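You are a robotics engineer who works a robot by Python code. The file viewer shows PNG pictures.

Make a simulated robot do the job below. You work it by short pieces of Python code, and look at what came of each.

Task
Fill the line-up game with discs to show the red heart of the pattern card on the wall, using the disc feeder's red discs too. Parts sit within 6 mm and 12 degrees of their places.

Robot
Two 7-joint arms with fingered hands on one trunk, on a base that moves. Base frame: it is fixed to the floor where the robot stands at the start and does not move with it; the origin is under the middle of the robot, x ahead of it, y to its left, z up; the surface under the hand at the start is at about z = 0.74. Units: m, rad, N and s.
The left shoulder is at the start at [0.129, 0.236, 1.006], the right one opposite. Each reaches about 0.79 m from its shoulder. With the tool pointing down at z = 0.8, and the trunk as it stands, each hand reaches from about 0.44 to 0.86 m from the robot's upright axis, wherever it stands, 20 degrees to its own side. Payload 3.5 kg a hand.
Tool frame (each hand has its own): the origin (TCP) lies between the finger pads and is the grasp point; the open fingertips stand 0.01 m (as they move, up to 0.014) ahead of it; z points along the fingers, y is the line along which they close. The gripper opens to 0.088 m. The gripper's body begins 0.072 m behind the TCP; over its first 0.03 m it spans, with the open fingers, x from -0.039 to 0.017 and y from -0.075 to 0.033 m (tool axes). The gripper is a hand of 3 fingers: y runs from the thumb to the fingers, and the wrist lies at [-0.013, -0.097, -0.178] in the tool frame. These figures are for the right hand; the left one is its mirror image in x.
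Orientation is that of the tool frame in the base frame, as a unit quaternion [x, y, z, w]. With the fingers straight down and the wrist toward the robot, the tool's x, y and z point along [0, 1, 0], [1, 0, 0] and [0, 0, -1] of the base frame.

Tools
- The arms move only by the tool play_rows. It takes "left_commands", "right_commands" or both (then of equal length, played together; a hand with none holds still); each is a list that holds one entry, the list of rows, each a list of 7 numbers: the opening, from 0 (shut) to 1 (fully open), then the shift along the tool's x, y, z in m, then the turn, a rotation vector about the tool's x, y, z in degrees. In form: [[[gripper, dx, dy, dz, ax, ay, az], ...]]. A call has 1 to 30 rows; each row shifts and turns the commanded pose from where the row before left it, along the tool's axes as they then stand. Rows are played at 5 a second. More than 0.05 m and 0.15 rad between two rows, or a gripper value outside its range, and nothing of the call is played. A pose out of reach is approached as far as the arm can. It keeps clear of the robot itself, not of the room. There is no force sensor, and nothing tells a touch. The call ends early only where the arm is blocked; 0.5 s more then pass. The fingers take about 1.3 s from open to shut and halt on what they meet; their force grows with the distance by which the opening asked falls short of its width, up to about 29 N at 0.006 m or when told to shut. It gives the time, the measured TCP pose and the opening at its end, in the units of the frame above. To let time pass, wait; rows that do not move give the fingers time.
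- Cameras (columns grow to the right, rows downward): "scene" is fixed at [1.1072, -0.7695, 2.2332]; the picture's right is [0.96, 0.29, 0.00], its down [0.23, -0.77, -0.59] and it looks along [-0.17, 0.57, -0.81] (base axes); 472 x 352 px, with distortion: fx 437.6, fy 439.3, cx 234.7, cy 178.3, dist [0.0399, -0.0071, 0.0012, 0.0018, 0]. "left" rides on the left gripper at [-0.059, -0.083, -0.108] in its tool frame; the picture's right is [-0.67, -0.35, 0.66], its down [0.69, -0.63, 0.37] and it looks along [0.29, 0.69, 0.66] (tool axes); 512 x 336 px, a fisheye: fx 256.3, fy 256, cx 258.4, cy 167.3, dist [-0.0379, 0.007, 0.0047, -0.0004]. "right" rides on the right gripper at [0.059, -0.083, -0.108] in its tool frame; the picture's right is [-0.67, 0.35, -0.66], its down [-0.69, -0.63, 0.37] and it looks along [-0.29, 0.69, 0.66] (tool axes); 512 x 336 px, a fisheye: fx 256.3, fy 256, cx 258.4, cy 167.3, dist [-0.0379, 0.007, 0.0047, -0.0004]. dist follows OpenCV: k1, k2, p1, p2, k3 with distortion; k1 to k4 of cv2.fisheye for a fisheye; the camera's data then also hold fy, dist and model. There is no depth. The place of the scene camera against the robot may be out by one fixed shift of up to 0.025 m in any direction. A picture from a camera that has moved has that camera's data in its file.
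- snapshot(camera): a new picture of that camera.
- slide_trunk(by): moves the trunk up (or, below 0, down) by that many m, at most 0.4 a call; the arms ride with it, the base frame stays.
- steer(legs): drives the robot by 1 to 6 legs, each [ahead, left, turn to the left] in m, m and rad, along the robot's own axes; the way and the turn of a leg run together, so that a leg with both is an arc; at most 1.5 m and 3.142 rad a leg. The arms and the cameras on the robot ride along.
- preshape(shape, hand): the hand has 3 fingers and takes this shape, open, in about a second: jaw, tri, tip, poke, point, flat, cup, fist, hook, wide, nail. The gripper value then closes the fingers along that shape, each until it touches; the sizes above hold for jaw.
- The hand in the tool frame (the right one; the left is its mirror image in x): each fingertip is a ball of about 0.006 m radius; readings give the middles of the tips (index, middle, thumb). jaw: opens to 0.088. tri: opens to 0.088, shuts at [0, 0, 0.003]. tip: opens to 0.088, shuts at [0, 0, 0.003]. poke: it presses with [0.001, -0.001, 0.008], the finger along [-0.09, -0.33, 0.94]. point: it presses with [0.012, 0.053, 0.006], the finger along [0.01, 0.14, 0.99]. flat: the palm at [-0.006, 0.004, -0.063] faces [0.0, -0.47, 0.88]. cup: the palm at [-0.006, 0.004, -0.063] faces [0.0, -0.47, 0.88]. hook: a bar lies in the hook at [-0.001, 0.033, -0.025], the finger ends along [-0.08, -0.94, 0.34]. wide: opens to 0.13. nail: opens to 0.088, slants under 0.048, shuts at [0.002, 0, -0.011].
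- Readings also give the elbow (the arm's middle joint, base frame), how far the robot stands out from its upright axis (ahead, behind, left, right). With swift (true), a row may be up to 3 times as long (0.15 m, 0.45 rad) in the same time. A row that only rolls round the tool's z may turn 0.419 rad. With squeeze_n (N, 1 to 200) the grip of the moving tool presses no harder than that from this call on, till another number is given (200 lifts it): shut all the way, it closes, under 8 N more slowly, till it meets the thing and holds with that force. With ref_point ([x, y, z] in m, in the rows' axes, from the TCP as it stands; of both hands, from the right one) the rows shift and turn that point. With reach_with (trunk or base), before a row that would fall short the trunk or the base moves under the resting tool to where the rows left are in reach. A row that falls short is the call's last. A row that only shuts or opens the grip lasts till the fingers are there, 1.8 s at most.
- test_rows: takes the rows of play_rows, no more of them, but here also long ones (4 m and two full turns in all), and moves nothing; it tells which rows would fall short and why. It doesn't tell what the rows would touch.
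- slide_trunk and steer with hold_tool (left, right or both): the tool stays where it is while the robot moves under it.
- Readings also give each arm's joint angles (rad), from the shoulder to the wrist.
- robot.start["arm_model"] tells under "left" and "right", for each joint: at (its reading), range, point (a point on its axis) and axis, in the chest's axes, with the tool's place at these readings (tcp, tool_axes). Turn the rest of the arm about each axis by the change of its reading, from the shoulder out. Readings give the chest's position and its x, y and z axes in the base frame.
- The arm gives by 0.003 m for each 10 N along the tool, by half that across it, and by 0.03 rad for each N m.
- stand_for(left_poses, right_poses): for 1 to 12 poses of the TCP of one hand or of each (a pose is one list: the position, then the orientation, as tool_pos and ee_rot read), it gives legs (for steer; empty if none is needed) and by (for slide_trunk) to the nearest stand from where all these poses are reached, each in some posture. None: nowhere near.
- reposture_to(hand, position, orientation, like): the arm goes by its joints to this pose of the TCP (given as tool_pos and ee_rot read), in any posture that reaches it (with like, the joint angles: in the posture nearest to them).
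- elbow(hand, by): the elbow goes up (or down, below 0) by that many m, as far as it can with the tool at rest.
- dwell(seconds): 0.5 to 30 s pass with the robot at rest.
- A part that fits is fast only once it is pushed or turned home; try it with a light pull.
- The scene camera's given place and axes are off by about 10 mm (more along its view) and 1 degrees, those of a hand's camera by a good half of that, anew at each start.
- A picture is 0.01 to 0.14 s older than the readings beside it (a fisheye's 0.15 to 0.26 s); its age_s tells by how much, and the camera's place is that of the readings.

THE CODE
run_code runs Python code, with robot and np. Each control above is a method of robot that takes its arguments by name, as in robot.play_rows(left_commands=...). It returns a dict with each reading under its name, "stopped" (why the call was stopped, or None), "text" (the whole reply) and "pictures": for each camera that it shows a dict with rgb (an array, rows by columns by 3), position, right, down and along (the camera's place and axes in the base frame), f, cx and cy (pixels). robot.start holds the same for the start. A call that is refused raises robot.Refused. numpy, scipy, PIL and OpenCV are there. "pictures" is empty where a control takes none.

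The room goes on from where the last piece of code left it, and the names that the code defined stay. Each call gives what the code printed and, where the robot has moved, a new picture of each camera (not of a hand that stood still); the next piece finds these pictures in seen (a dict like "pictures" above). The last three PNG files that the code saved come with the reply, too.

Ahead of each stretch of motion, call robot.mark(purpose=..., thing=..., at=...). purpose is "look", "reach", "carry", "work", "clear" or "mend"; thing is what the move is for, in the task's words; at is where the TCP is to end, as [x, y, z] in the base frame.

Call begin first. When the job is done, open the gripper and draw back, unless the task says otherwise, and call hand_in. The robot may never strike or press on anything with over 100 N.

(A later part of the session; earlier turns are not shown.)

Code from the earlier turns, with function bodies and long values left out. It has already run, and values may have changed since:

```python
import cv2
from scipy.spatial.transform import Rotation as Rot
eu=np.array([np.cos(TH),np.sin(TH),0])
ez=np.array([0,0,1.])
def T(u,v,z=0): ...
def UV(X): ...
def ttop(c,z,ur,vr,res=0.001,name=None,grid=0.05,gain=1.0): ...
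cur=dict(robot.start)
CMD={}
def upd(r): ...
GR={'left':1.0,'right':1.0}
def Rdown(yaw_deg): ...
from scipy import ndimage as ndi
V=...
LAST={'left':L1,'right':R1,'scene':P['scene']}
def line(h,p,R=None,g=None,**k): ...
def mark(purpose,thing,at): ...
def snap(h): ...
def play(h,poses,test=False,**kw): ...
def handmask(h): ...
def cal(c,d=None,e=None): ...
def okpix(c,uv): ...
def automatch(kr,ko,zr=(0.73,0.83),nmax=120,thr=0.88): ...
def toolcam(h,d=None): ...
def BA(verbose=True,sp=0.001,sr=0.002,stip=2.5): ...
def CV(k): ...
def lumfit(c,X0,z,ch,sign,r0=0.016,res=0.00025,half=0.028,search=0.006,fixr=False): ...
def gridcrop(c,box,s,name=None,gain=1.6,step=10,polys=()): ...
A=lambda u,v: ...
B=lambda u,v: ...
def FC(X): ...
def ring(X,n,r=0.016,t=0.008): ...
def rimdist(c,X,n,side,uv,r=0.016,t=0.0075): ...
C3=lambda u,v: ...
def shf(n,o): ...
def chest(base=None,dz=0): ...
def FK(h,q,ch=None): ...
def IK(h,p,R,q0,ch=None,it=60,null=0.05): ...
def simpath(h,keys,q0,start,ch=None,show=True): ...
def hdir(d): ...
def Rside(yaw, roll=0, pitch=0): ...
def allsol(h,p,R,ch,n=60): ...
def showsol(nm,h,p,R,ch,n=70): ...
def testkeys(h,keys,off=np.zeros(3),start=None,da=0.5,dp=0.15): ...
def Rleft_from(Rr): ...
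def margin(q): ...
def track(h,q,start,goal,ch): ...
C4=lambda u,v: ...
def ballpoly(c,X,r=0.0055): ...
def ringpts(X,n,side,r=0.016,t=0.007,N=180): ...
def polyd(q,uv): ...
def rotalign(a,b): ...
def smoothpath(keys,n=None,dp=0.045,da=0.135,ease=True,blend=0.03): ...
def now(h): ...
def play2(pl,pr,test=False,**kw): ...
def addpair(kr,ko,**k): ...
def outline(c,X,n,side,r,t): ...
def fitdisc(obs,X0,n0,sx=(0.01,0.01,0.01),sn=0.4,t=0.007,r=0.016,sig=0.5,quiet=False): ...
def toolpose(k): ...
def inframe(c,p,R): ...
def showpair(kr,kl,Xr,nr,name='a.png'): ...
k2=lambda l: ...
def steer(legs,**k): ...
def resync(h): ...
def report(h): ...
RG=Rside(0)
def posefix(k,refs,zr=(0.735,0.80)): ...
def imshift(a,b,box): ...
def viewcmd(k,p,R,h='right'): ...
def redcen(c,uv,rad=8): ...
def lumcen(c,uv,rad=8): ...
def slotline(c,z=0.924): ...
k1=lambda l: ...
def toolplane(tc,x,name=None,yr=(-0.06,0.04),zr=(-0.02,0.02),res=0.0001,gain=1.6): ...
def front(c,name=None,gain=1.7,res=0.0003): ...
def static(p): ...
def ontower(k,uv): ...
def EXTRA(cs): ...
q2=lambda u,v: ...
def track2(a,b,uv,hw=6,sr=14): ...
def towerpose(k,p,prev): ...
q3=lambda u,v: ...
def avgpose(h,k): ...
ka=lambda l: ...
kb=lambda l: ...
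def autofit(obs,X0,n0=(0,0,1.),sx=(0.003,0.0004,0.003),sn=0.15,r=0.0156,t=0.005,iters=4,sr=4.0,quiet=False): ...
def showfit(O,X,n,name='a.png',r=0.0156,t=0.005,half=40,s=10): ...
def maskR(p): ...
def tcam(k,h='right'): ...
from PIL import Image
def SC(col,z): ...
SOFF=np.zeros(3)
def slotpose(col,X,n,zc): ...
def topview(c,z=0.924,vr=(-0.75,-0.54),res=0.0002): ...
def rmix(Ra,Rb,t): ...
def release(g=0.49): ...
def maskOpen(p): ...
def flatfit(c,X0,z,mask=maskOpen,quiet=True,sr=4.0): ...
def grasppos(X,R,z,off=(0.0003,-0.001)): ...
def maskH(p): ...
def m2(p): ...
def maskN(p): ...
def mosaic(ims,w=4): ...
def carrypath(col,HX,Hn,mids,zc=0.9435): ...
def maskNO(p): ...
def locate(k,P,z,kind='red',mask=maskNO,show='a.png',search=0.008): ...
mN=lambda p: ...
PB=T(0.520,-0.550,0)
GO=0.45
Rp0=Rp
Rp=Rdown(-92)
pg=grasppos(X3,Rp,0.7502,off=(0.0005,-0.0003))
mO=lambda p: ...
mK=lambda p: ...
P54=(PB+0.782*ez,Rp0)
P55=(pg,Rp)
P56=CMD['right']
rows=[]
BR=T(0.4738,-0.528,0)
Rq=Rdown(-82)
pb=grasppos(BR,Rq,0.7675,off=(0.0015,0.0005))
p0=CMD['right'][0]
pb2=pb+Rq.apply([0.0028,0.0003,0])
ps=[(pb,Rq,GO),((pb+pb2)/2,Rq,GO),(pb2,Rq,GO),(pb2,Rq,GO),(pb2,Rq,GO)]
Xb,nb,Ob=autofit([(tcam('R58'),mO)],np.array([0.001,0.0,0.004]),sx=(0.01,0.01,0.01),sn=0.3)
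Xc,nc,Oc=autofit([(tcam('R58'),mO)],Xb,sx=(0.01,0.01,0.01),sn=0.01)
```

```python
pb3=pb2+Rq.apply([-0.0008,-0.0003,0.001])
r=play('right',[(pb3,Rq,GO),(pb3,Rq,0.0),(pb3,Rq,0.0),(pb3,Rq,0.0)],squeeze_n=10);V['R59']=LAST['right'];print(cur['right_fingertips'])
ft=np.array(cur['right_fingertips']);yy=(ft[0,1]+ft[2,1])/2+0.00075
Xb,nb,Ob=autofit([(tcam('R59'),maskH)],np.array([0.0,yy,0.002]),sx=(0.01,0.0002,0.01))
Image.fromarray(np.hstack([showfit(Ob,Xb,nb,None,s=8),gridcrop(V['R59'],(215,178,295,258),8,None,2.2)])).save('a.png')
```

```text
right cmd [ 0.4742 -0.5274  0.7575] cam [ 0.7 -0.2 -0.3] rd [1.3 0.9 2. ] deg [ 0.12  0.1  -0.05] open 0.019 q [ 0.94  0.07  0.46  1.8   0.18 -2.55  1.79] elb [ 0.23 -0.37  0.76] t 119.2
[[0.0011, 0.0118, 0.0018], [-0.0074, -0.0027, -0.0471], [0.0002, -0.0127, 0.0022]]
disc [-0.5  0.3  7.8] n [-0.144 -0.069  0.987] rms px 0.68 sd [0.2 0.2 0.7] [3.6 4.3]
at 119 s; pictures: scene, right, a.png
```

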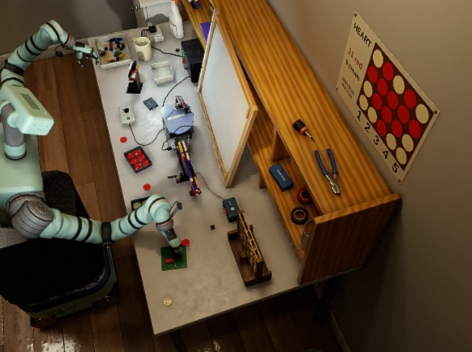

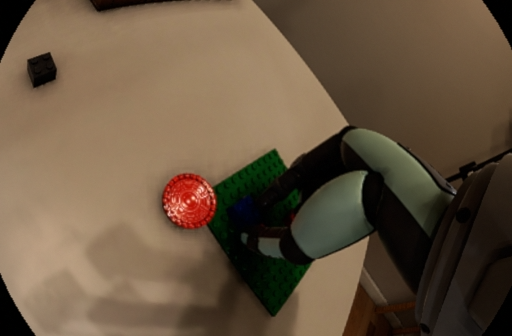

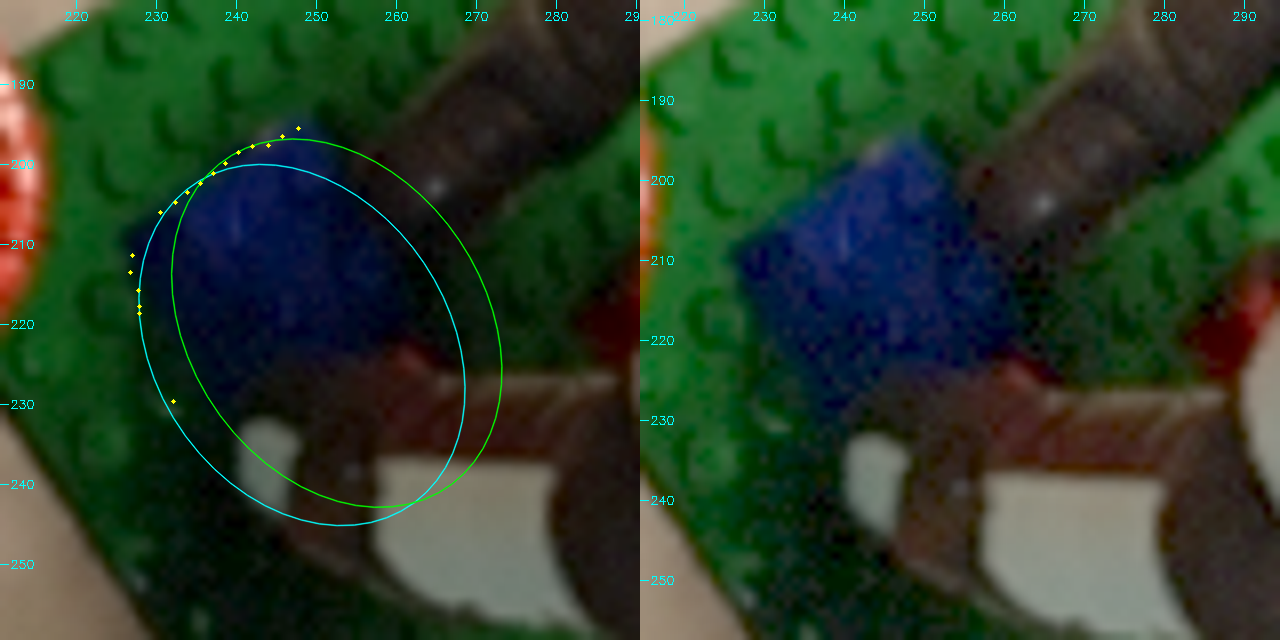

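```python
P58=(pb2,Rq);P59=(pb3,Rq);P57=(pb,Rq)
def ttop2(c,z,ur,vr,res,marks=(),gain=2.2,grid=0.01):
    im=ttop(c,z,ur,vr,res,None,grid,gain).copy()
    for P,r,col in marks:
        q=UV(P);cv2.circle(im,(int(round((vr[1]-q[1])/res)),int(round((ur[1]-q[0])/res))),int(r/res),col,1,cv2.LINE_AA)
    return im
mk=[(pb3+Rq.apply([0.0005,y,0]),0.0056,(255,0,255)) for y in (0.0195,-0.0205)]
ims=[ttop2(viewcmd(k,*P),0.7432,(0.38,0.55),(-0.62,-0.47),0.0003) for k,P in (('R54',P54),('R58',P58),('R59',P59))]
Image.fromarray(np.hstack(ims)).save('a.png')
ims=[ttop2(viewcmd(k,*P),z,(0.44,0.51),(-0.565,-0.495),0.00018,mk) for k,P,z in (('R54',P54,0.7545),('R56',P56,0.7545),('R58',P58,0.758),('R59',P59,0.7545))]
Image.fromarray(np.hstack(ims)).save('b.png')
```

```text
at 119 s; pictures: a.png, b.png
```

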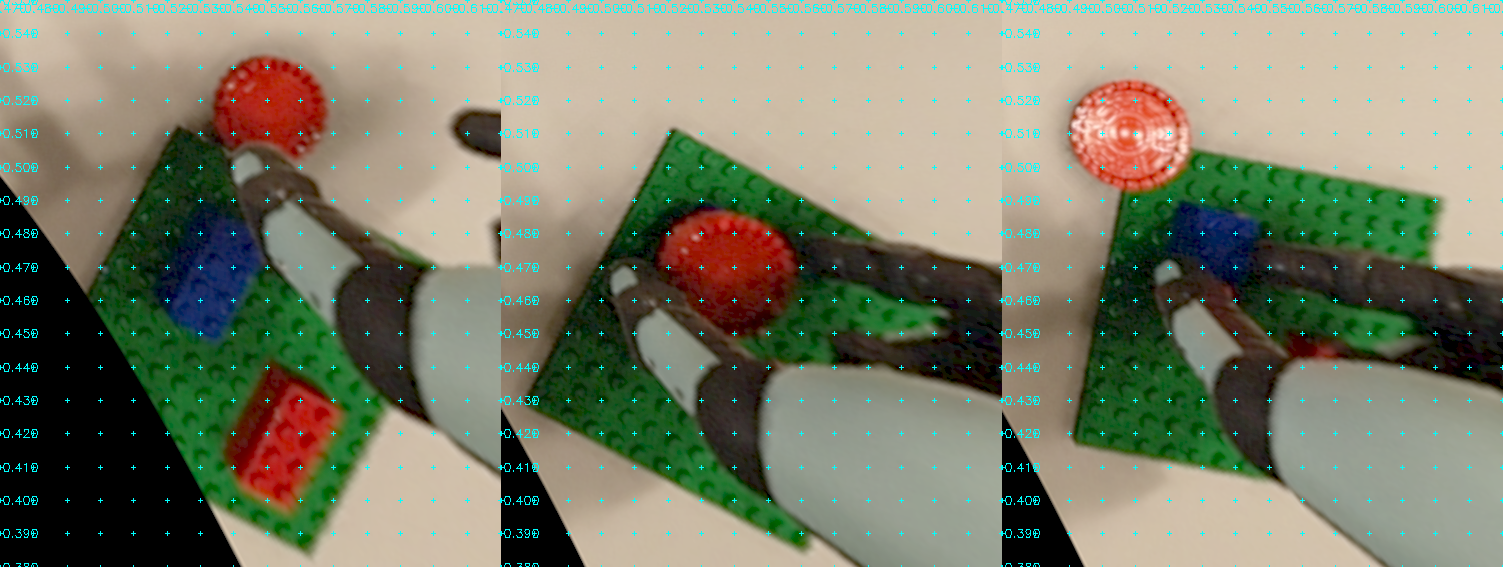

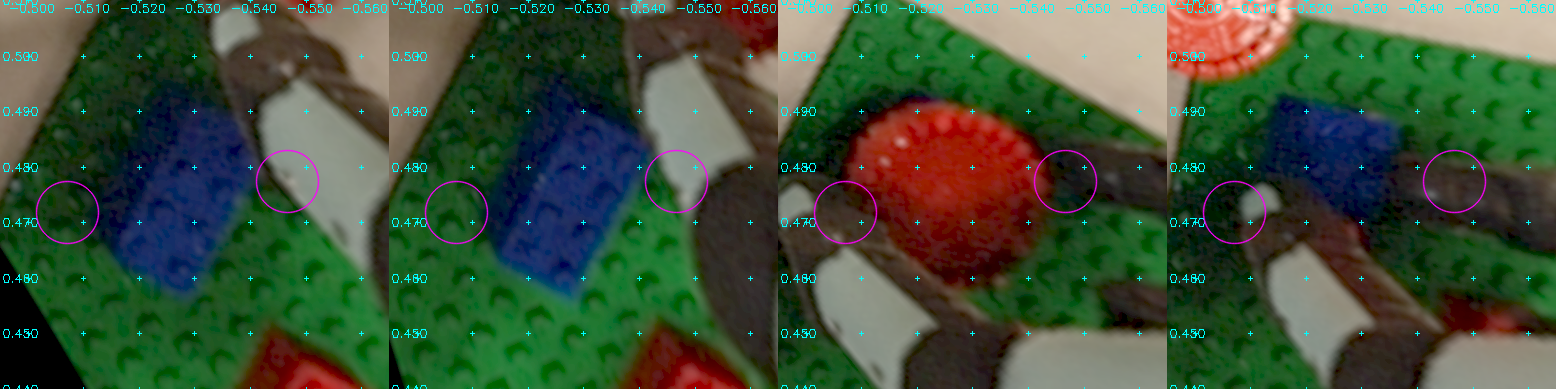

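```python
V['R60']=snap('right');print(V['R60']['age_s'],V['R59']['age_s'])
ims=[gridcrop(V[k],(140,140,300,300),4.5,None,1.8) for k in ['R59','R60']]
Image.fromarray(np.hstack(ims)).save('a.png')
c=viewcmd('R60',*CMD['right'])
X,n,O=autofit([(c,None)],T(0.510,-0.508,0.746),sx=(0.01,0.01,0.01),sn=0.5,sr=5);print(np.round(UV(X),4),np.round(UV(n),3))
showfit(O,X,n,'b.png',s=8)
```

```text
0.222 0.222
disc [ 709.1 -113.6  747.9] n [ 0.097 -0.016  0.995] rms px 0.64 sd [0.1 0.2 0.4] [0.7 0.9]
[ 0.5104 -0.5051  0.7479] [ 0.07  -0.069  0.995]
at 119 s; pictures: a.png, b.png
```

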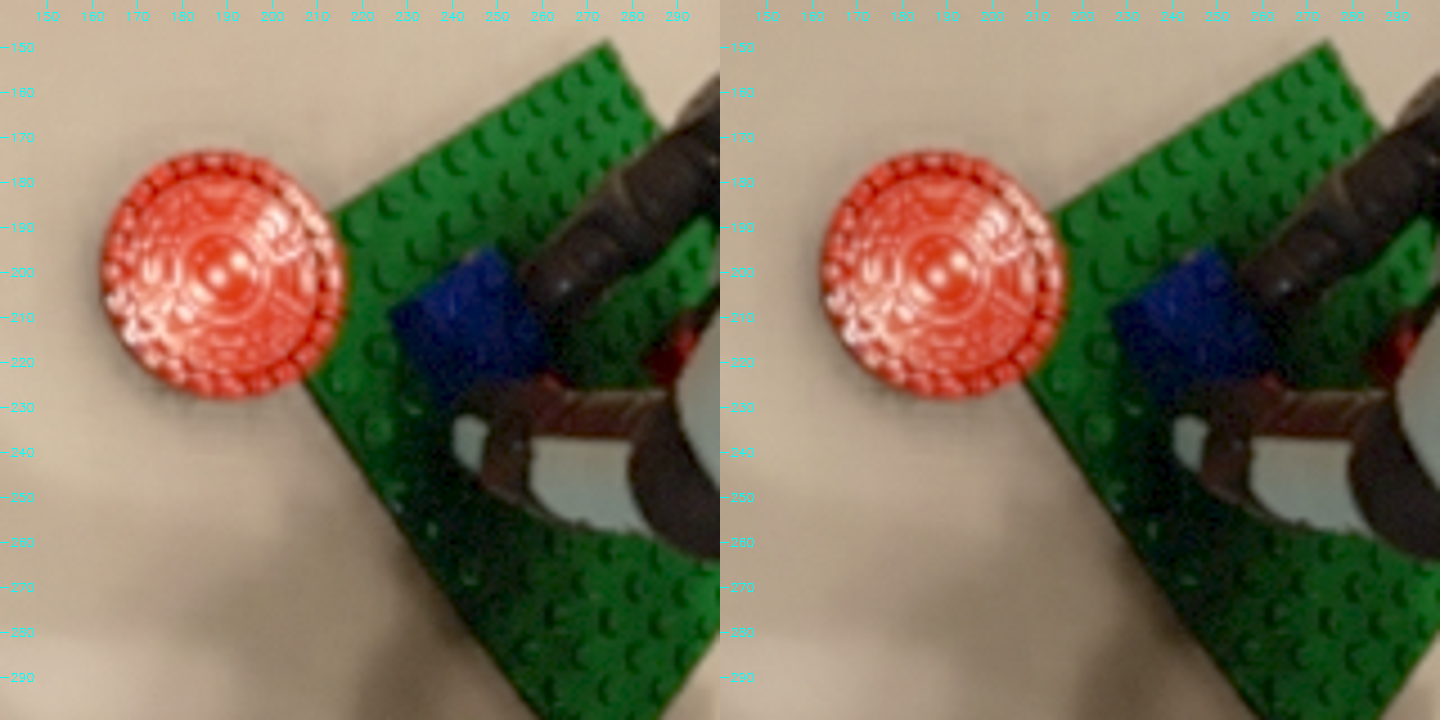

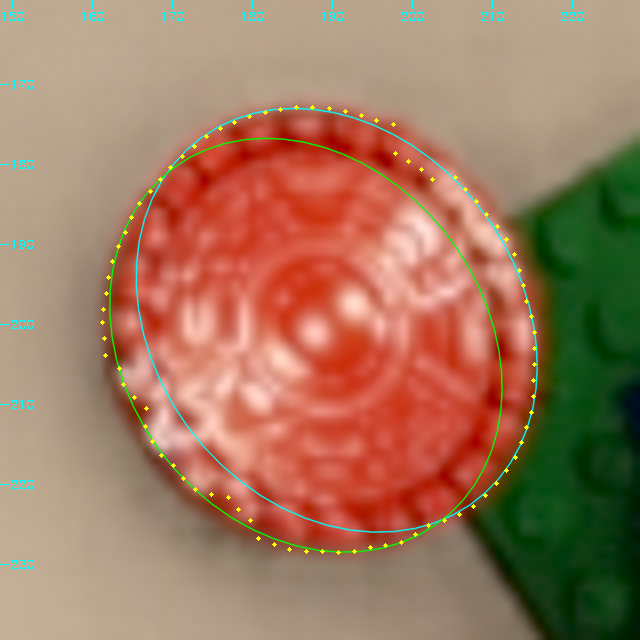

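```python
for n0 in (T(0.2,0.2,0.95),T(0.1,0.3,0.95),T(0.3,0.1,0.95)):
    n0=n0/np.linalg.norm(n0)
    X,n,O=autofit([(c,None)],T(0.5115,-0.5045,0.748),n0,sx=(0.01,0.01,0.01),sn=0.5,sr=2.5,iters=5);print(np.round(UV(X),4),np.round(UV(n),3))
showfit(O,X,n,'b.png',s=10,half=35)
print(np.round(UV(c['position']),3))
```

```text
disc [ 709.1 -113.7  747.7] n [ 0.034 -0.001  0.999] rms px 0.50 sd [0.1 0.2 0.4] [1. 1.]
[ 0.5104 -0.5052  0.7477] [ 0.027 -0.021  0.999]
disc [ 709.1 -113.7  747.7] n [0.031 0.001 1.   ] rms px 0.50 sd [0.1 0.2 0.4] [1.  1.1]
[ 0.5104 -0.5052  0.7477] [ 0.026 -0.017  1.   ]
disc [ 709.1 -113.7  747.6] n [0.033 0.002 0.999] rms px 0.49 sd [0.1 0.2 0.4] [1. 1.]
[ 0.5104 -0.5052  0.7476] [ 0.028 -0.018  0.999]
[ 0.527 -0.432  0.87 ]
at 119 s; pictures: b.png
```

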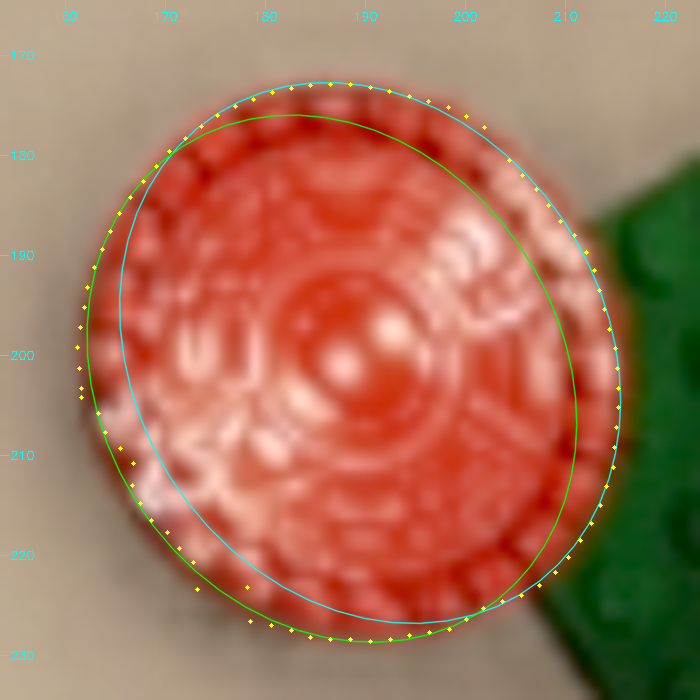

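```python
def autofit2(obs,X0,n0=(0,0,1.),sx=(0.003,0.0004,0.003),sn=0.15,r=0.0156,t=0.005,iters=4,sr=4.0,quiet=False,chroma=True):
    X,n=np.array(X0,float),np.array(n0,float)
    for it in range(iters):
        O=[];s_=sr if it<2 else 2.0
        for c,mask in obs:
            q=outline(c,X,n,0,r,t);d=np.r_[0,np.cumsum(np.linalg.norm(np.diff(q,axis=0),axis=1))];ss=np.arange(0,d[-1],2.0)
            pts=np.c_[np.interp(ss,d,q[:,0]),np.interp(ss,d,q[:,1])];tg_=np.roll(pts,-1,0)-np.roll(pts,1,0);tg_/=np.linalg.norm(tg_,axis=1)[:,None]
            nr_=np.c_[tg_[:,1],-tg_[:,0]];nr_*=np.sign(np.einsum('ij,ij->i',nr_,pts-pts.mean(0)))[:,None]
            img=np.sqrt(c['rgb'].astype(float)+6);k=np.arange(-s_-1,s_+1.01,0.25);uvs=[]
            for p,nn,tt in zip(pts,nr_,tg_):
                if mask is not None and not mask(p): continue
                prof=np.mean([np.stack([ndi.map_coordinates(img[...,ch],[p[1]+o*tt[1]+k*nn[1],p[0]+o*tt[0]+k*nn[0]],order=1) for ch in range(3)],1) for o in(-1.5,0,1.5)],0)
                g=np.linalg.norm((prof[6:]-prof[:-6])*[0.7,1,0.7],axis=1);kk=k[3:-3]
                pk=[i for i in range(1,len(g)-1) if g[i]>=g[i-1] and g[i]>=g[i+1] and g[i]>max(0.8,0.45*g.max())]
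                if pk:
                    i=pk[-1];w=np.clip(g-0.7*g[i],0,None)*(np.abs(kk-kk[i])<0.9);uvs.append(p+nn*(w@kk)/w.sum())
            O.append((c,0,uvs))
        X,n=fitdisc(O,X0,n0,sx=sx,sn=sn,r=r,t=t,quiet=quiet or it<iters-1)
    return X,n,O
ims=[]
for n0 in (T(0.2,0.25,0.95),T(0.05,0.5,0.85)):
    n0=n0/np.linalg.norm(n0)
    X,n,O=autofit2([(c,None)],T(0.5115,-0.5045,0.748),n0,sx=(0.01,0.01,0.01),sn=0.5,sr=3,iters=5);print(np.round(UV(X),4),np.round(UV(n),3))
    ims.append(showfit(O,X,n,None,s=10,half=35))
Image.fromarray(np.hstack(ims)).save('b.png')
```

```text
disc [ 709.  -113.6  747. ] n [-0.02   0.091  0.996] rms px 0.47 sd [0.1 0.2 0.4] [1.2 1.5]
[ 0.5103 -0.5051  0.747 ] [0.037 0.086 0.996]
disc [ 709.  -113.6  746.9] n [-0.034  0.102  0.994] rms px 0.47 sd [0.1 0.2 0.4] [1.4 1.7]
[ 0.5103 -0.5051  0.7469] [0.032 0.103 0.994]
at 119 s; pictures: b.png
```

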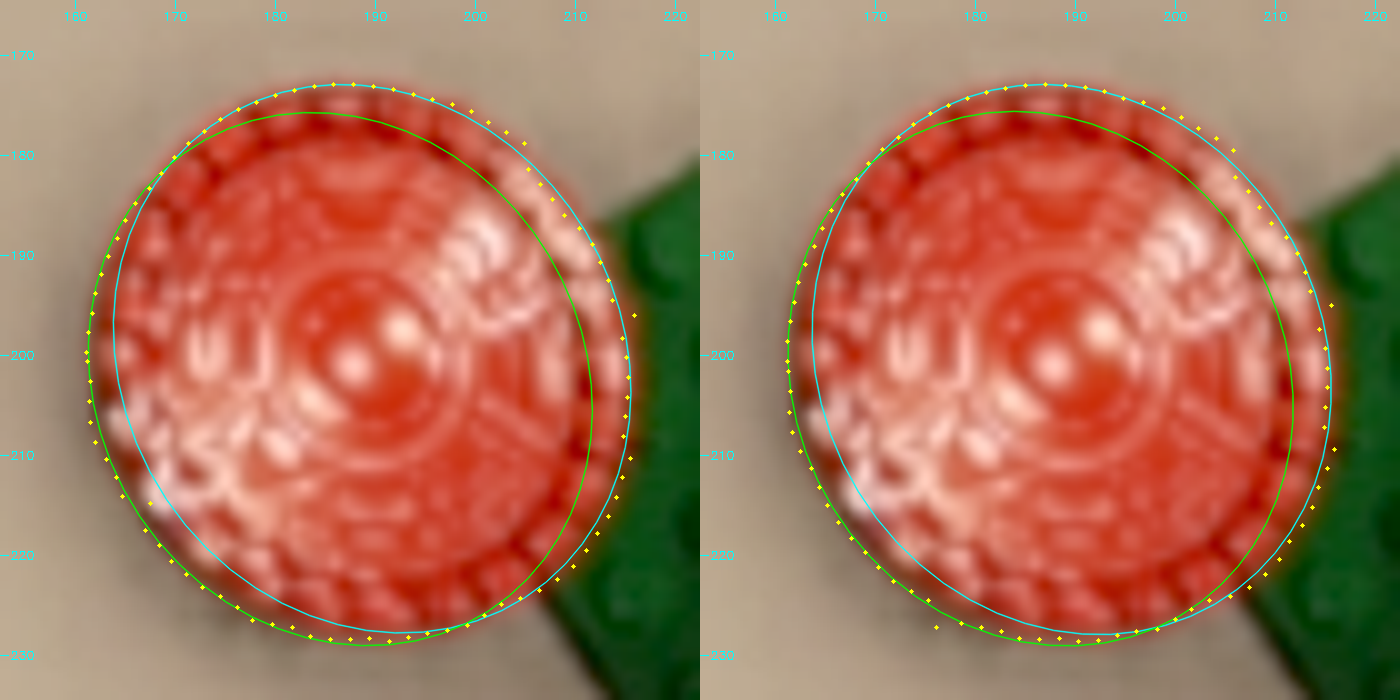

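```python
DC=T(0.5100,-0.5058,0.7462)
Rj=Rdown(-45)*Rot.from_euler('y',np.radians(-10));print(np.round(UV(Rj.apply([0,0,1])),3))
p0,R0,_=now('right')
ph=DC-Rj.apply([-0.002,0,0.03])
mark('mend','let go of the brick; red disc on the plate corner',ph)
r=play('right',[(p0,R0,0.42),(p0+0.008*ez,R0,0.5),(p0+0.02*ez,R0,0.7)])
r=robot.preshape(shape='jaw',hand='right');upd(r);GR['right']=1.0;print(cur['right_fingertips'])
ps=smoothpath([now('right'),(ph,Rj,0.47)]);ps+=[ps[-1]]
r=play('right',ps);V['R61']=LAST['right'];print(cur['right_fingertips'])
c1=viewcmd('R61',*CMD['right'])
X,n,O=autofit2([(c1,maskOpen)],DC,T(0.1,0.15,0.98),sx=(0.01,0.01,0.01),sn=0.5,sr=3,iters=5);print(np.round(UV(X),4),np.round(UV(n),3))
Image.fromarray(np.hstack([showfit(O,X,n,None,s=8,half=40),gridcrop(V['R61'],(190,150,350,310),4,None,2.2)])).save('a.png')
```

```text
[-0.123 -0.123 -0.985]
right cmd [ 0.4742 -0.5274  0.7775] cam [ 0.5 -1.8 -1.3] rd [1.6 0.4 0.8] deg [0.04 0.12 0.01] open 0.0624 q [ 0.99  0.06  0.48  1.81  0.17 -2.59  1.77] elb [ 0.24 -0.36  0.77] t 121.3
[[0.0048, 0.0493, 0.0024], [-0.0094, 0.0457, 0.0039], [-0.0002, -0.05, 0.0008]]
right cmd [ 0.5151 -0.5007  0.7754] cam [ 1.1 -1.1 -1.5] rd [ 0.7 -0.2  0.5] deg [-0.11  0.05 -0.25] open 0.0421 q [ 0.94  0.23  0.28  1.76  0.46 -2.46  1.34] elb [ 0.24 -0.42  0.77] t 124.1
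[[0.0051, 0.0271, 0.0026], [-0.0096, 0.0268, 0.0038], [-0.0002, -0.0272, 0.0016]]
disc [ 709.4 -112.3  747.8] n [-0.064  0.15   0.987] rms px 0.37 sd [0.6 0.7 0.9] [1.2 1.3]
[ 0.5115 -0.5043  0.7478] [0.035 0.16  0.987]
at 124 s; pictures: scene, right, a.png
```

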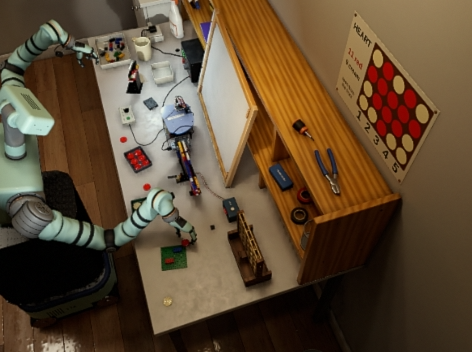

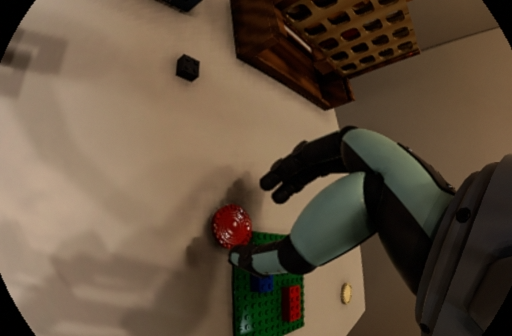

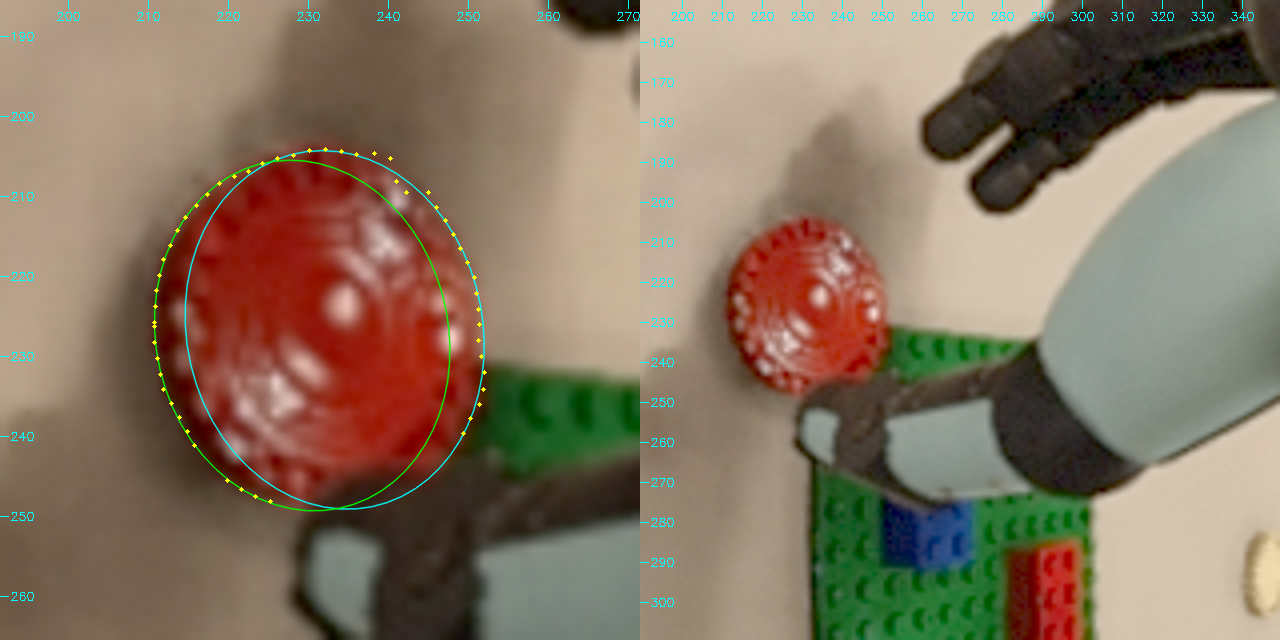

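```python
c0=viewcmd('R60',pb3,Rq)
X,n,O=autofit2([(c0,None),(c1,maskOpen)],DC,T(0.1,0.15,0.98),sx=(0.01,0.01,0.01),sn=0.5,sr=3,iters=5);print(np.round(UV(X),4),np.round(UV(n),3))
X,n,O=autofit2([(cal(V['R60']),None),(cal(V['R61']),maskOpen)],DC,T(0.1,0.15,0.98),sx=(0.01,0.01,0.01),sn=0.5,sr=3,iters=5);print(np.round(UV(X),4),np.round(UV(n),3))
ims=[ttop2(cc,0.7432,(0.46,0.55),(-0.56,-0.46),0.0002) for cc in (c0,c1)]
Image.fromarray(np.hstack(ims)).save('a.png')
```

```text
disc [ 709.1 -113.3  747.2] n [-0.044  0.151  0.988] rms px 0.67 sd [0.1 0.1 0.2] [0.8 1. ]
[ 0.5106 -0.5049  0.7472] [0.052 0.148 0.988]
disc [ 709.8 -113.2  746.8] n [-0.027  0.137  0.99 ] rms px 0.77 sd [0.1 0.1 0.2] [0.8 1. ]
[ 0.5113 -0.5052  0.7468] [0.058 0.127 0.99 ]
at 124 s; pictures: a.png
```

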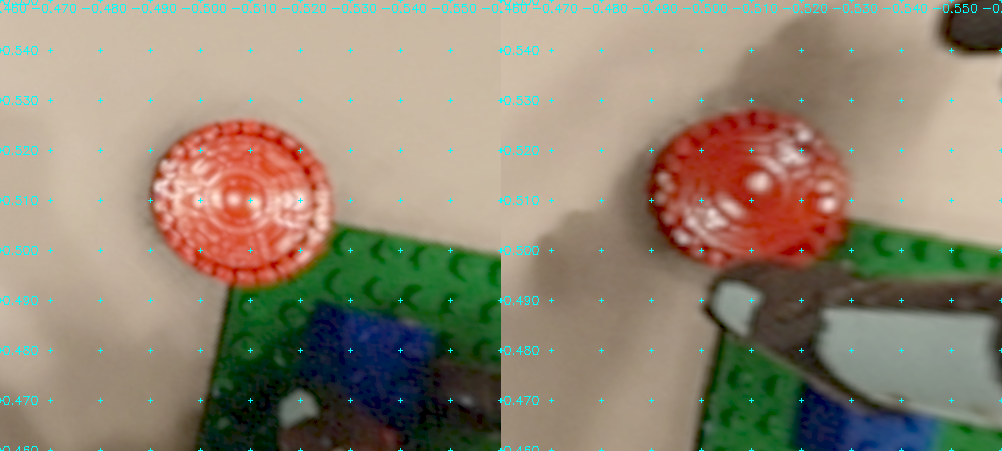

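```python
DC=T(0.5106,-0.5051,0.7465)
Rj0=Rj;Rj=Rdown(-25)*Rot.from_euler('y',np.radians(-6))
pj=DC-Rj.apply([-0.0015,-0.0003,0.0034]);print(np.round(UV(pj),4))
p0=CMD['right'][0]
ps=[(pj+0.016*ez,rmix(Rj0,Rj,0.38),0.47),(pj+0.009*ez,rmix(Rj0,Rj,0.76),0.47),(pj+0.004*ez,Rj,0.46),(pj,Rj,0.46),(pj,Rj,0.46),(pj,Rj,0.46)]
mark('mend','red disc on the plate corner',pj)
r=play('right',ps);V['R62']=LAST['right'];print(cur['right_fingertips'])
c2=viewcmd('R62',*CMD['right'])
X,n,O=autofit2([(c2,mO)],DC,T(0.05,0.15,0.98),sx=(0.01,0.01,0.0003),sn=0.1,sr=3,iters=5);print(np.round(UV(X),4),np.round(UV(n),3),np.round(Rj.inv().apply(X-pj)*1000,1),np.round(Rj.inv().apply(-n),3))
Image.fromarray(np.hstack([showfit(O,X,n,None,s=8,half=40),gridcrop(V['R62'],(210,165,310,265),6.4,None,2.2)])).save('a.png')
```

```text
[ 0.5117 -0.5036  0.7497]
right cmd [ 0.5117 -0.5036  0.7497] cam [ 0.7 -0.2  0.3] rd [2.3 0.4 0.5] deg [-0.05 -0.01 -0.35] open 0.0404 q [ 0.78  0.36  0.26  1.86  0.72 -2.22  1.07] elb [ 0.2  -0.47  0.75] t 125.4
[[0.0045, 0.0267, 0.0039], [-0.0096, 0.0268, 0.0038], [-0.0004, -0.0267, 0.0025]]
disc [ 709.  -113.   746.5] n [-0.106  0.043  0.993] rms px 0.48 sd [0.3 0.2 0.3] [0.9 1.1]
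[ 0.5107 -0.5046  0.7465] [-0.061  0.097  0.993] [-1.  -0.4  3.3] [0.043 0.096 0.994]
at 125 s; pictures: scene, right, a.png
```

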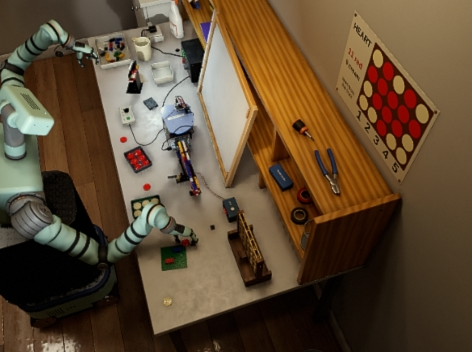

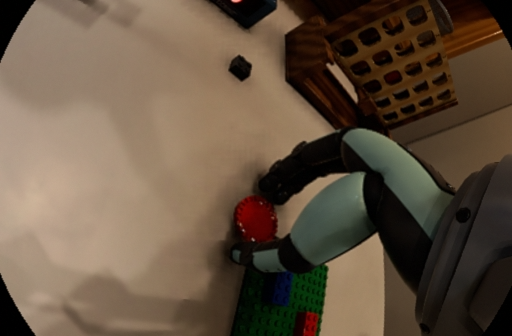

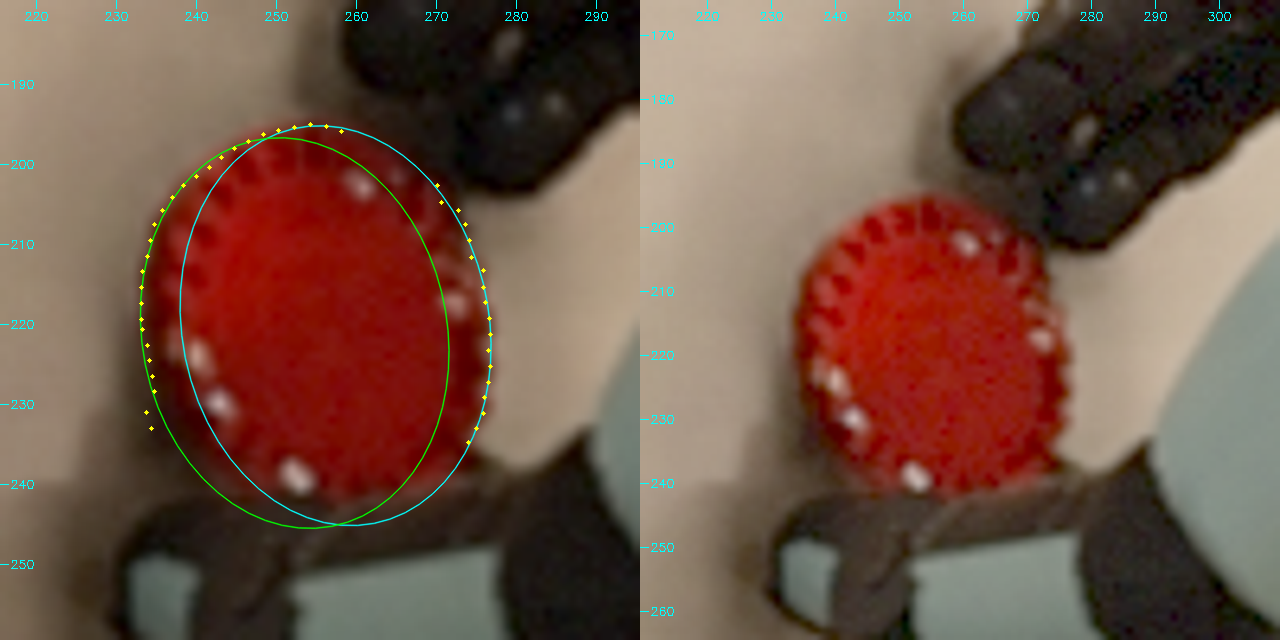

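```python
r=play('right',[(pj,Rj,0.0),(pj,Rj,0.0),(pj,Rj,0.0)],squeeze_n=8);V['R63']=LAST['right'];print(cur['right_fingertips'])
gridcrop(V['R63'],(210,165,310,265),7,'a.png',2.2)
```

```text
right cmd [ 0.5117 -0.5036  0.7497] cam [ 1.9 -1.9 -0.5] rd [2.4 0.  0.6] deg [-0.18 -0.1   0.15] open 0.0264 q [ 0.78  0.36  0.25  1.86  0.72 -2.22  1.07] elb [ 0.2  -0.47  0.75] t 126.9
[[0.0052, 0.0185, 0.0026], [-0.0106, 0.0177, 0.0031], [-0.0004, -0.0199, 0.0021]]
at 127 s; pictures: scene, right, a.png
```

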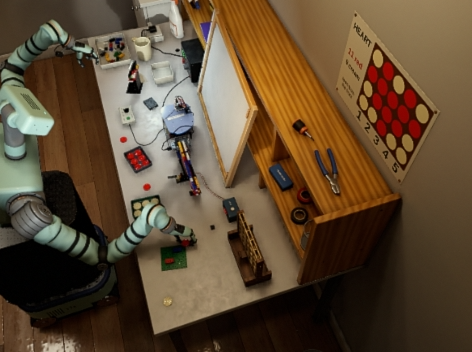

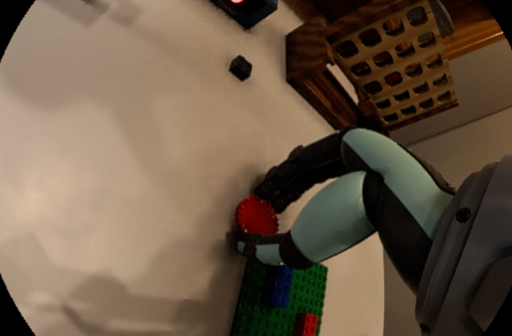

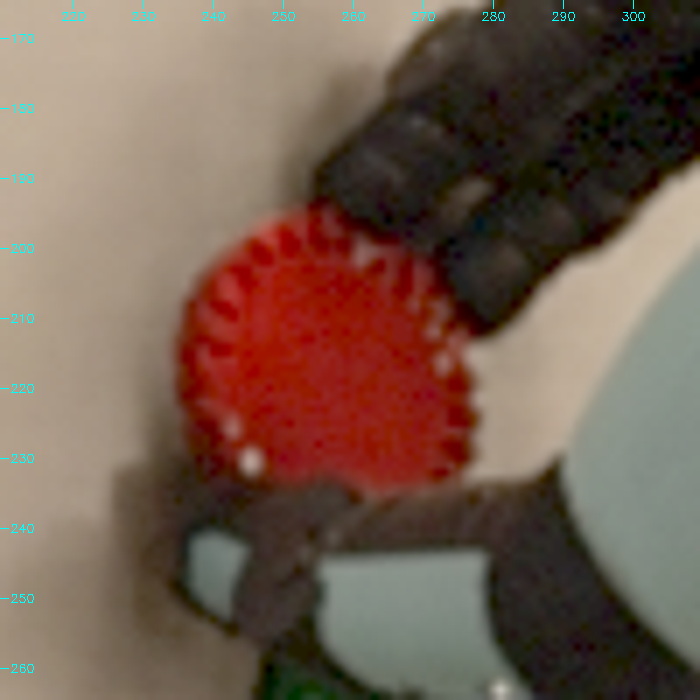

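```python
mark('carry','red disc to column 3',pj+0.03*ez)
r=play('right',[(pj+d*ez,Rj,0.0) for d in (0.004,0.012,0.022,0.03,0.03,0.03)]);V['R64']=LAST['right'];print(cur['right_fingertips'])
def tipcircle():
    f=np.array(cur['right_fingertips'])[:,:2];A=2*(f[1:]-f[0]);b=(f[1:]**2).sum(1)-(f[0]**2).sum();c=np.linalg.solve(A,b);return c,np.linalg.norm(f[0]-c)
print(tipcircle())
mJ=lambda p:p[1]<231 and not(p[0]>252 and p[1]<214)
Xb,nb,Ob=autofit([(tcam('R64'),mJ)],np.array([-0.001,0.0,0.003]),sx=(0.01,0.0004,0.01))
Image.fromarray(np.hstack([showfit(Ob,Xb,nb,None,s=8),gridcrop(V['R63'],(215,178,295,258),8,None,2.2)])).save('a.png')
```

```text
right cmd [ 0.5117 -0.5036  0.7797] cam [ 0.6 -2.2 -1.3] rd [ 1.6 -1.6  0.2] deg [-0.05 -0.08  0.06] open 0.0263 q [ 0.85  0.33  0.31  1.88  0.76 -2.35  1.07] elb [ 0.22 -0.45  0.76] t 128.2
[[0.0052, 0.0185, 0.0026], [-0.0106, 0.0177, 0.0031], [-0.0004, -0.0199, 0.0021]]
(array([-1.77895855e-03, -9.05685441e-05]), np.float64(0.01985736894207238))
disc [-1.8  0.1  3.3] n [-0.003 -0.045  0.999] rms px 0.37 sd [0.3 0.4 0.5] [0.8 1.7]
at 128 s; pictures: scene, right, a.png
```

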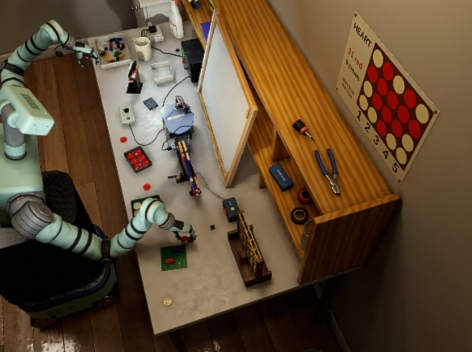

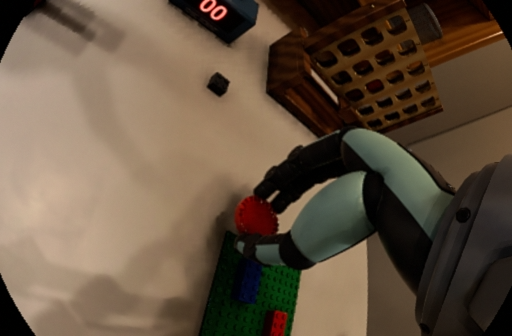

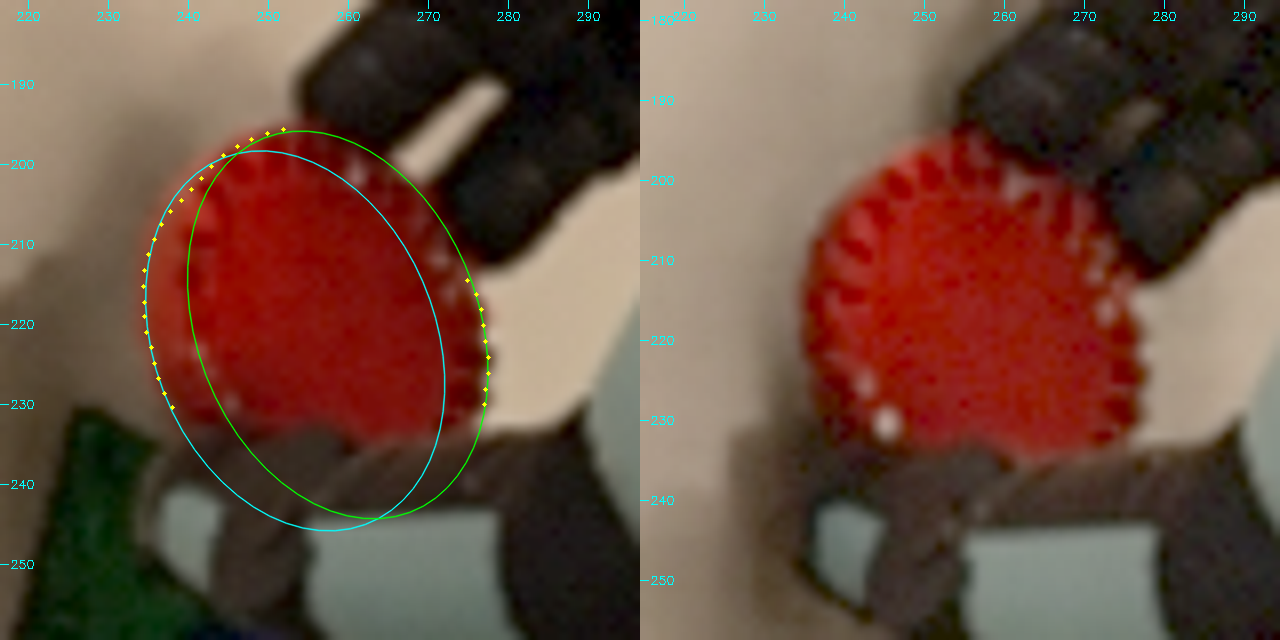

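```python
RGJ=RG*Rot.from_euler('z',np.radians(-13))
def slotpose(col,X,n,zc):
    R=rotalign(RGJ.apply(n),eu)*RGJ
    return SC(col,zc)-R.apply(X),R
SOFF[0]=-0.0002
HX,Hn=np.array([-0.002,0.0003,0.0037]),np.array([-0.02,-0.02,1.0])
ps,p1,R1=carrypath(3,HX,Hn,[(T(0.525,-0.52,0.84),0.15),(T(0.60,-0.60,0.945),0.65)],zc=0.944)
print(len(ps),play('right',ps,test=True))
simpath('right',[('k',p,R) for p,R,g in ps[1::3]]+[('end',p1,R1)],cur['right_joint angles'],CMD['right'])
for col in (1,5):
    pp,RR=slotpose(col,HX,Hn,0.935);simpath('right',[('k',p,R) for p,R,g in ps[1::3]][:4]+[('col%d'%col,pp,RR)],cur['right_joint angles'],CMD['right'])
print(np.round(np.array([UV(p1+R1.apply(f)) for f in cur['right_fingertips']]),4))
```

```text
19 every row is in reach
right fingertips at the last pose, as now bent (base frame): [[0.967, -0.119, 0.956], [0.97, -0.122, 0.941], [0.946, -0.09, 0.942]]
k        [ 0.88  0.35  0.38  1.94  0.76 -2.29  1.11] worst 0.0000 elbow [ 0.23 -0.46  0.77] reach 0.380
k        [ 0.87  0.42  0.46  1.95  0.7  -1.97  1.18] worst 0.0000 elbow [ 0.22 -0.48  0.77] reach 0.376
k        [ 0.86  0.44  0.52  1.9   0.54 -1.58  1.25] worst 0.0000 elbow [ 0.22 -0.49  0.78] reach 0.388
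k        [ 0.91  0.41  0.56  1.76  0.28 -1.15  1.36] worst 0.0000 elbow [ 0.23 -0.47  0.78] reach 0.419
k        [ 1.09  0.31  0.66  1.42 -0.21 -0.62  1.56] worst 0.0000 elbow [ 0.27 -0.44  0.81] reach 0.482
k        [ 1.26  0.23  0.91  1.13 -0.69 -0.22  1.69] worst 0.0000 elbow [ 0.3  -0.4   0.84] reach 0.527
end      [ 1.26  0.23  0.92  1.13 -0.69 -0.21  1.68] worst 0.0000 elbow [ 0.3  -0.4   0.84] reach 0.527
k        [ 0.88  0.35  0.38  1.94  0.76 -2.29  1.11] worst 0.0000 elbow [ 0.23 -0.46  0.77] reach 0.380
k        [ 0.87  0.42  0.46  1.95  0.7  -1.97  1.18] worst 0.0000 elbow [ 0.22 -0.48  0.77] reach 0.376
k        [ 0.86  0.44  0.52  1.9   0.54 -1.58  1.25] worst 0.0000 elbow [ 0.22 -0.49  0.78] reach 0.388
k        [ 0.91  0.41  0.56  1.76  0.28 -1.15  1.36] worst 0.0000 elbow [ 0.23 -0.47  0.78] reach 0.419
col1     [ 1.29  0.02  0.96  1.25 -1.05 -0.21  1.89] worst 0.0000 elbow [ 0.29 -0.34  0.83] reach 0.510
k        [ 0.88  0.35  0.38  1.94  0.76 -2.29  1.11] worst 0.0000 elbow [ 0.23 -0.46  0.77] reach 0.380
k        [ 0.87  0.42  0.46  1.95  0.7  -1.97  1.18] worst 0.0000 elbow [ 0.22 -0.48  0.77] reach 0.376
k        [ 0.86  0.44  0.52  1.9   0.54 -1.58  1.25] worst 0.0000 elbow [ 0.22 -0.49  0.78] reach 0.388
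k        [ 0.91  0.41  0.56  1.76  0.28 -1.15  1.36] worst 0.0000 elbow [ 0.23 -0.47  0.78] reach 0.419
col5     [ 1.27  0.43  0.95  0.87 -0.47 -0.08  1.47] worst 0.0000 elbow [ 0.3  -0.46  0.86] reach 0.556
[[ 0.7161 -0.6605  0.9551]
 [ 0.7169 -0.6633  0.9395]
 [ 0.7165 -0.6243  0.941 ]]
at 128 s; pictures: scene
```

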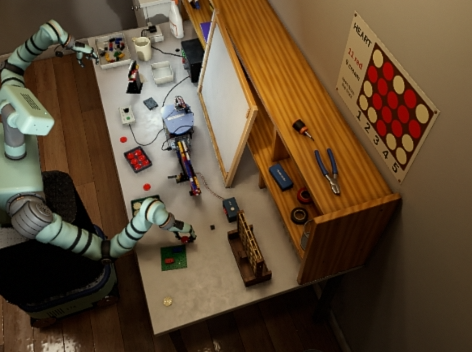

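```python
mark('carry','red disc to column 3',p1)
r=play('right',ps);V['R65']=LAST['right'];print(cur['right_fingertips'])
ims=[gridcrop(V[k],(220,170,320,280),7,None,1.9) for k in ['R64','R65']]
Image.fromarray(np.hstack(ims)).save('b.png')
Image.fromarray(np.vstack([topview(viewcmd('R65',*CMD['right'])),topview(cal(V['R65']))])).save('a.png')
```

```text
right cmd [ 0.714  -0.6436  0.9458] cam [ 0.6 -1.  -0.6] rd [1.3 0.6 0.8] deg [0.06 0.01 0.09] open 0.0251 q [ 1.25  0.23  0.9   1.15 -0.65 -0.24  1.67] elb [ 0.3  -0.4   0.84] t 133.0
[[0.0058, 0.0182, 0.0042], [-0.0088, 0.0184, 0.0032], [0.0012, -0.021, 0.0032]]
at 133 s; pictures: scene, right, b.png, a.png
```

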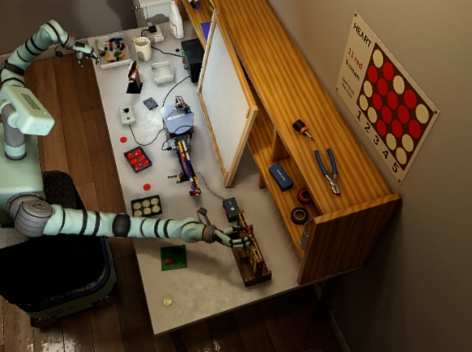

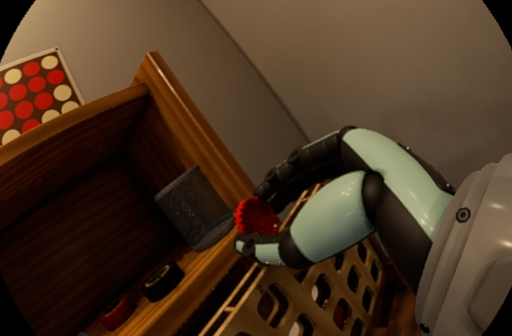

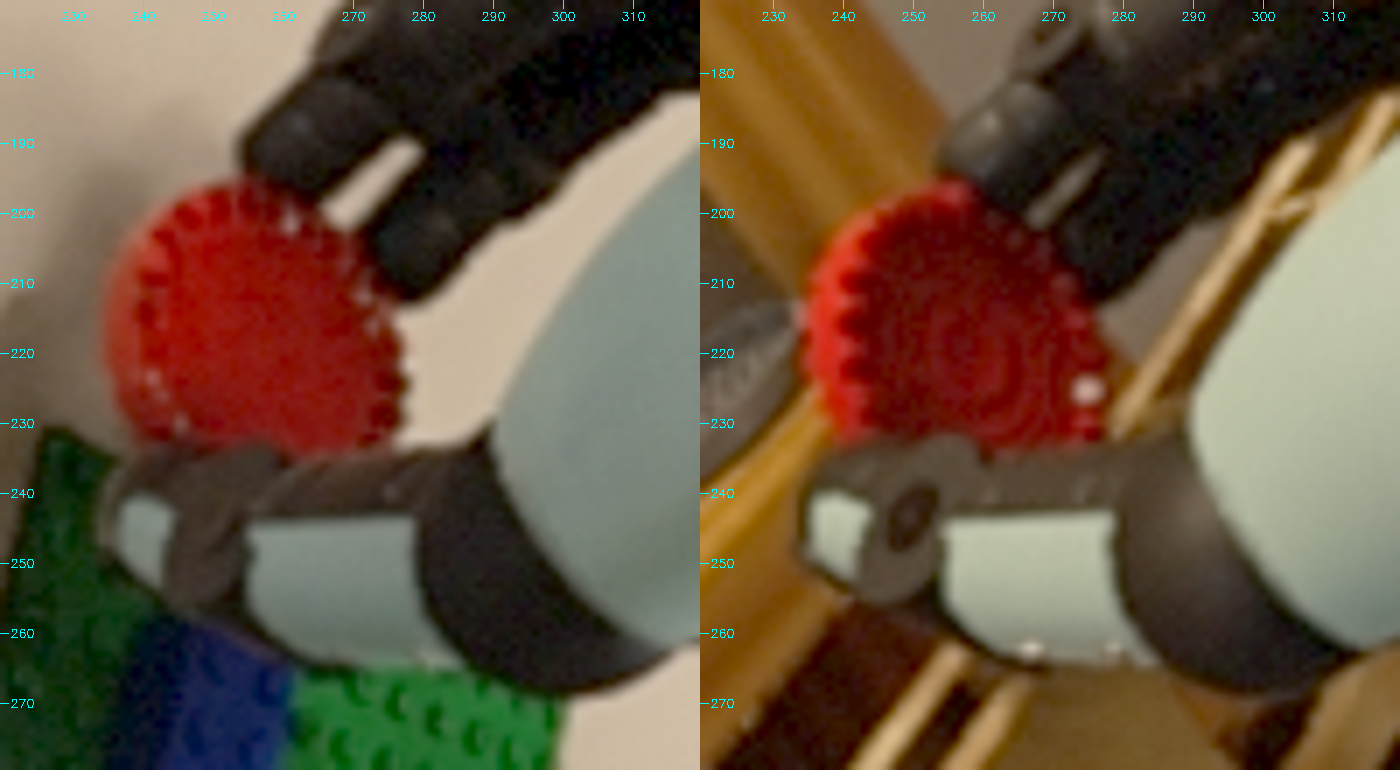

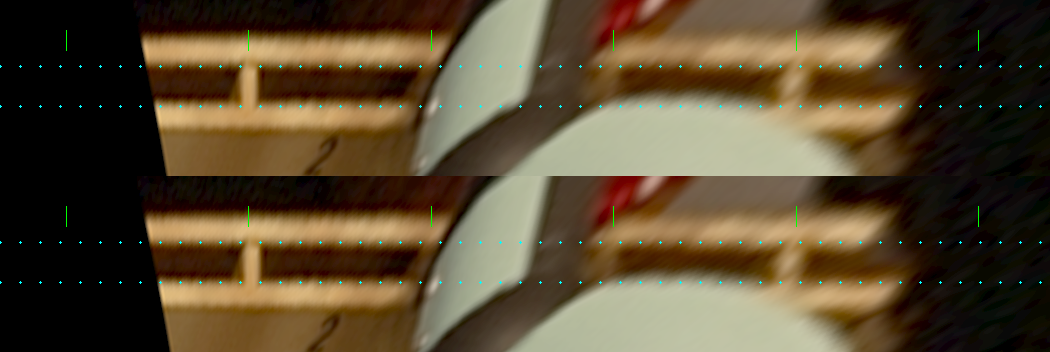

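```python
p3,_=slotpose(3,HX,Hn,0.9352)
r=play('right',line('right',p3,R1,n=2)+[(p3,R1,0)]*2);V['R66']=LAST['right'];print(cur['right_fingertips'])
ims=[gridcrop(V[k],(220,170,320,280),7,None,1.9) for k in ['R65','R66']]
Image.fromarray(np.hstack(ims)).save('b.png')
Image.fromarray(np.vstack([topview(viewcmd('R66',*CMD['right'])),topview(cal(V['R66']))])).save('a.png')
```

```text
right cmd [ 0.714  -0.6436  0.937 ] cam [-0.4 -0.4  2. ] rd [-1.1 -0.9  2.7] deg [-0.01 -0.15  0.08] open 0.0263 q [ 1.25  0.23  0.92  1.14 -0.67 -0.21  1.67] elb [ 0.3  -0.4   0.84] t 133.9
[[0.0047, 0.0189, 0.0039], [-0.0088, 0.0184, 0.0032], [0.0021, -0.0196, 0.0024]]
at 134 s; pictures: scene, right, b.png, a.png
```

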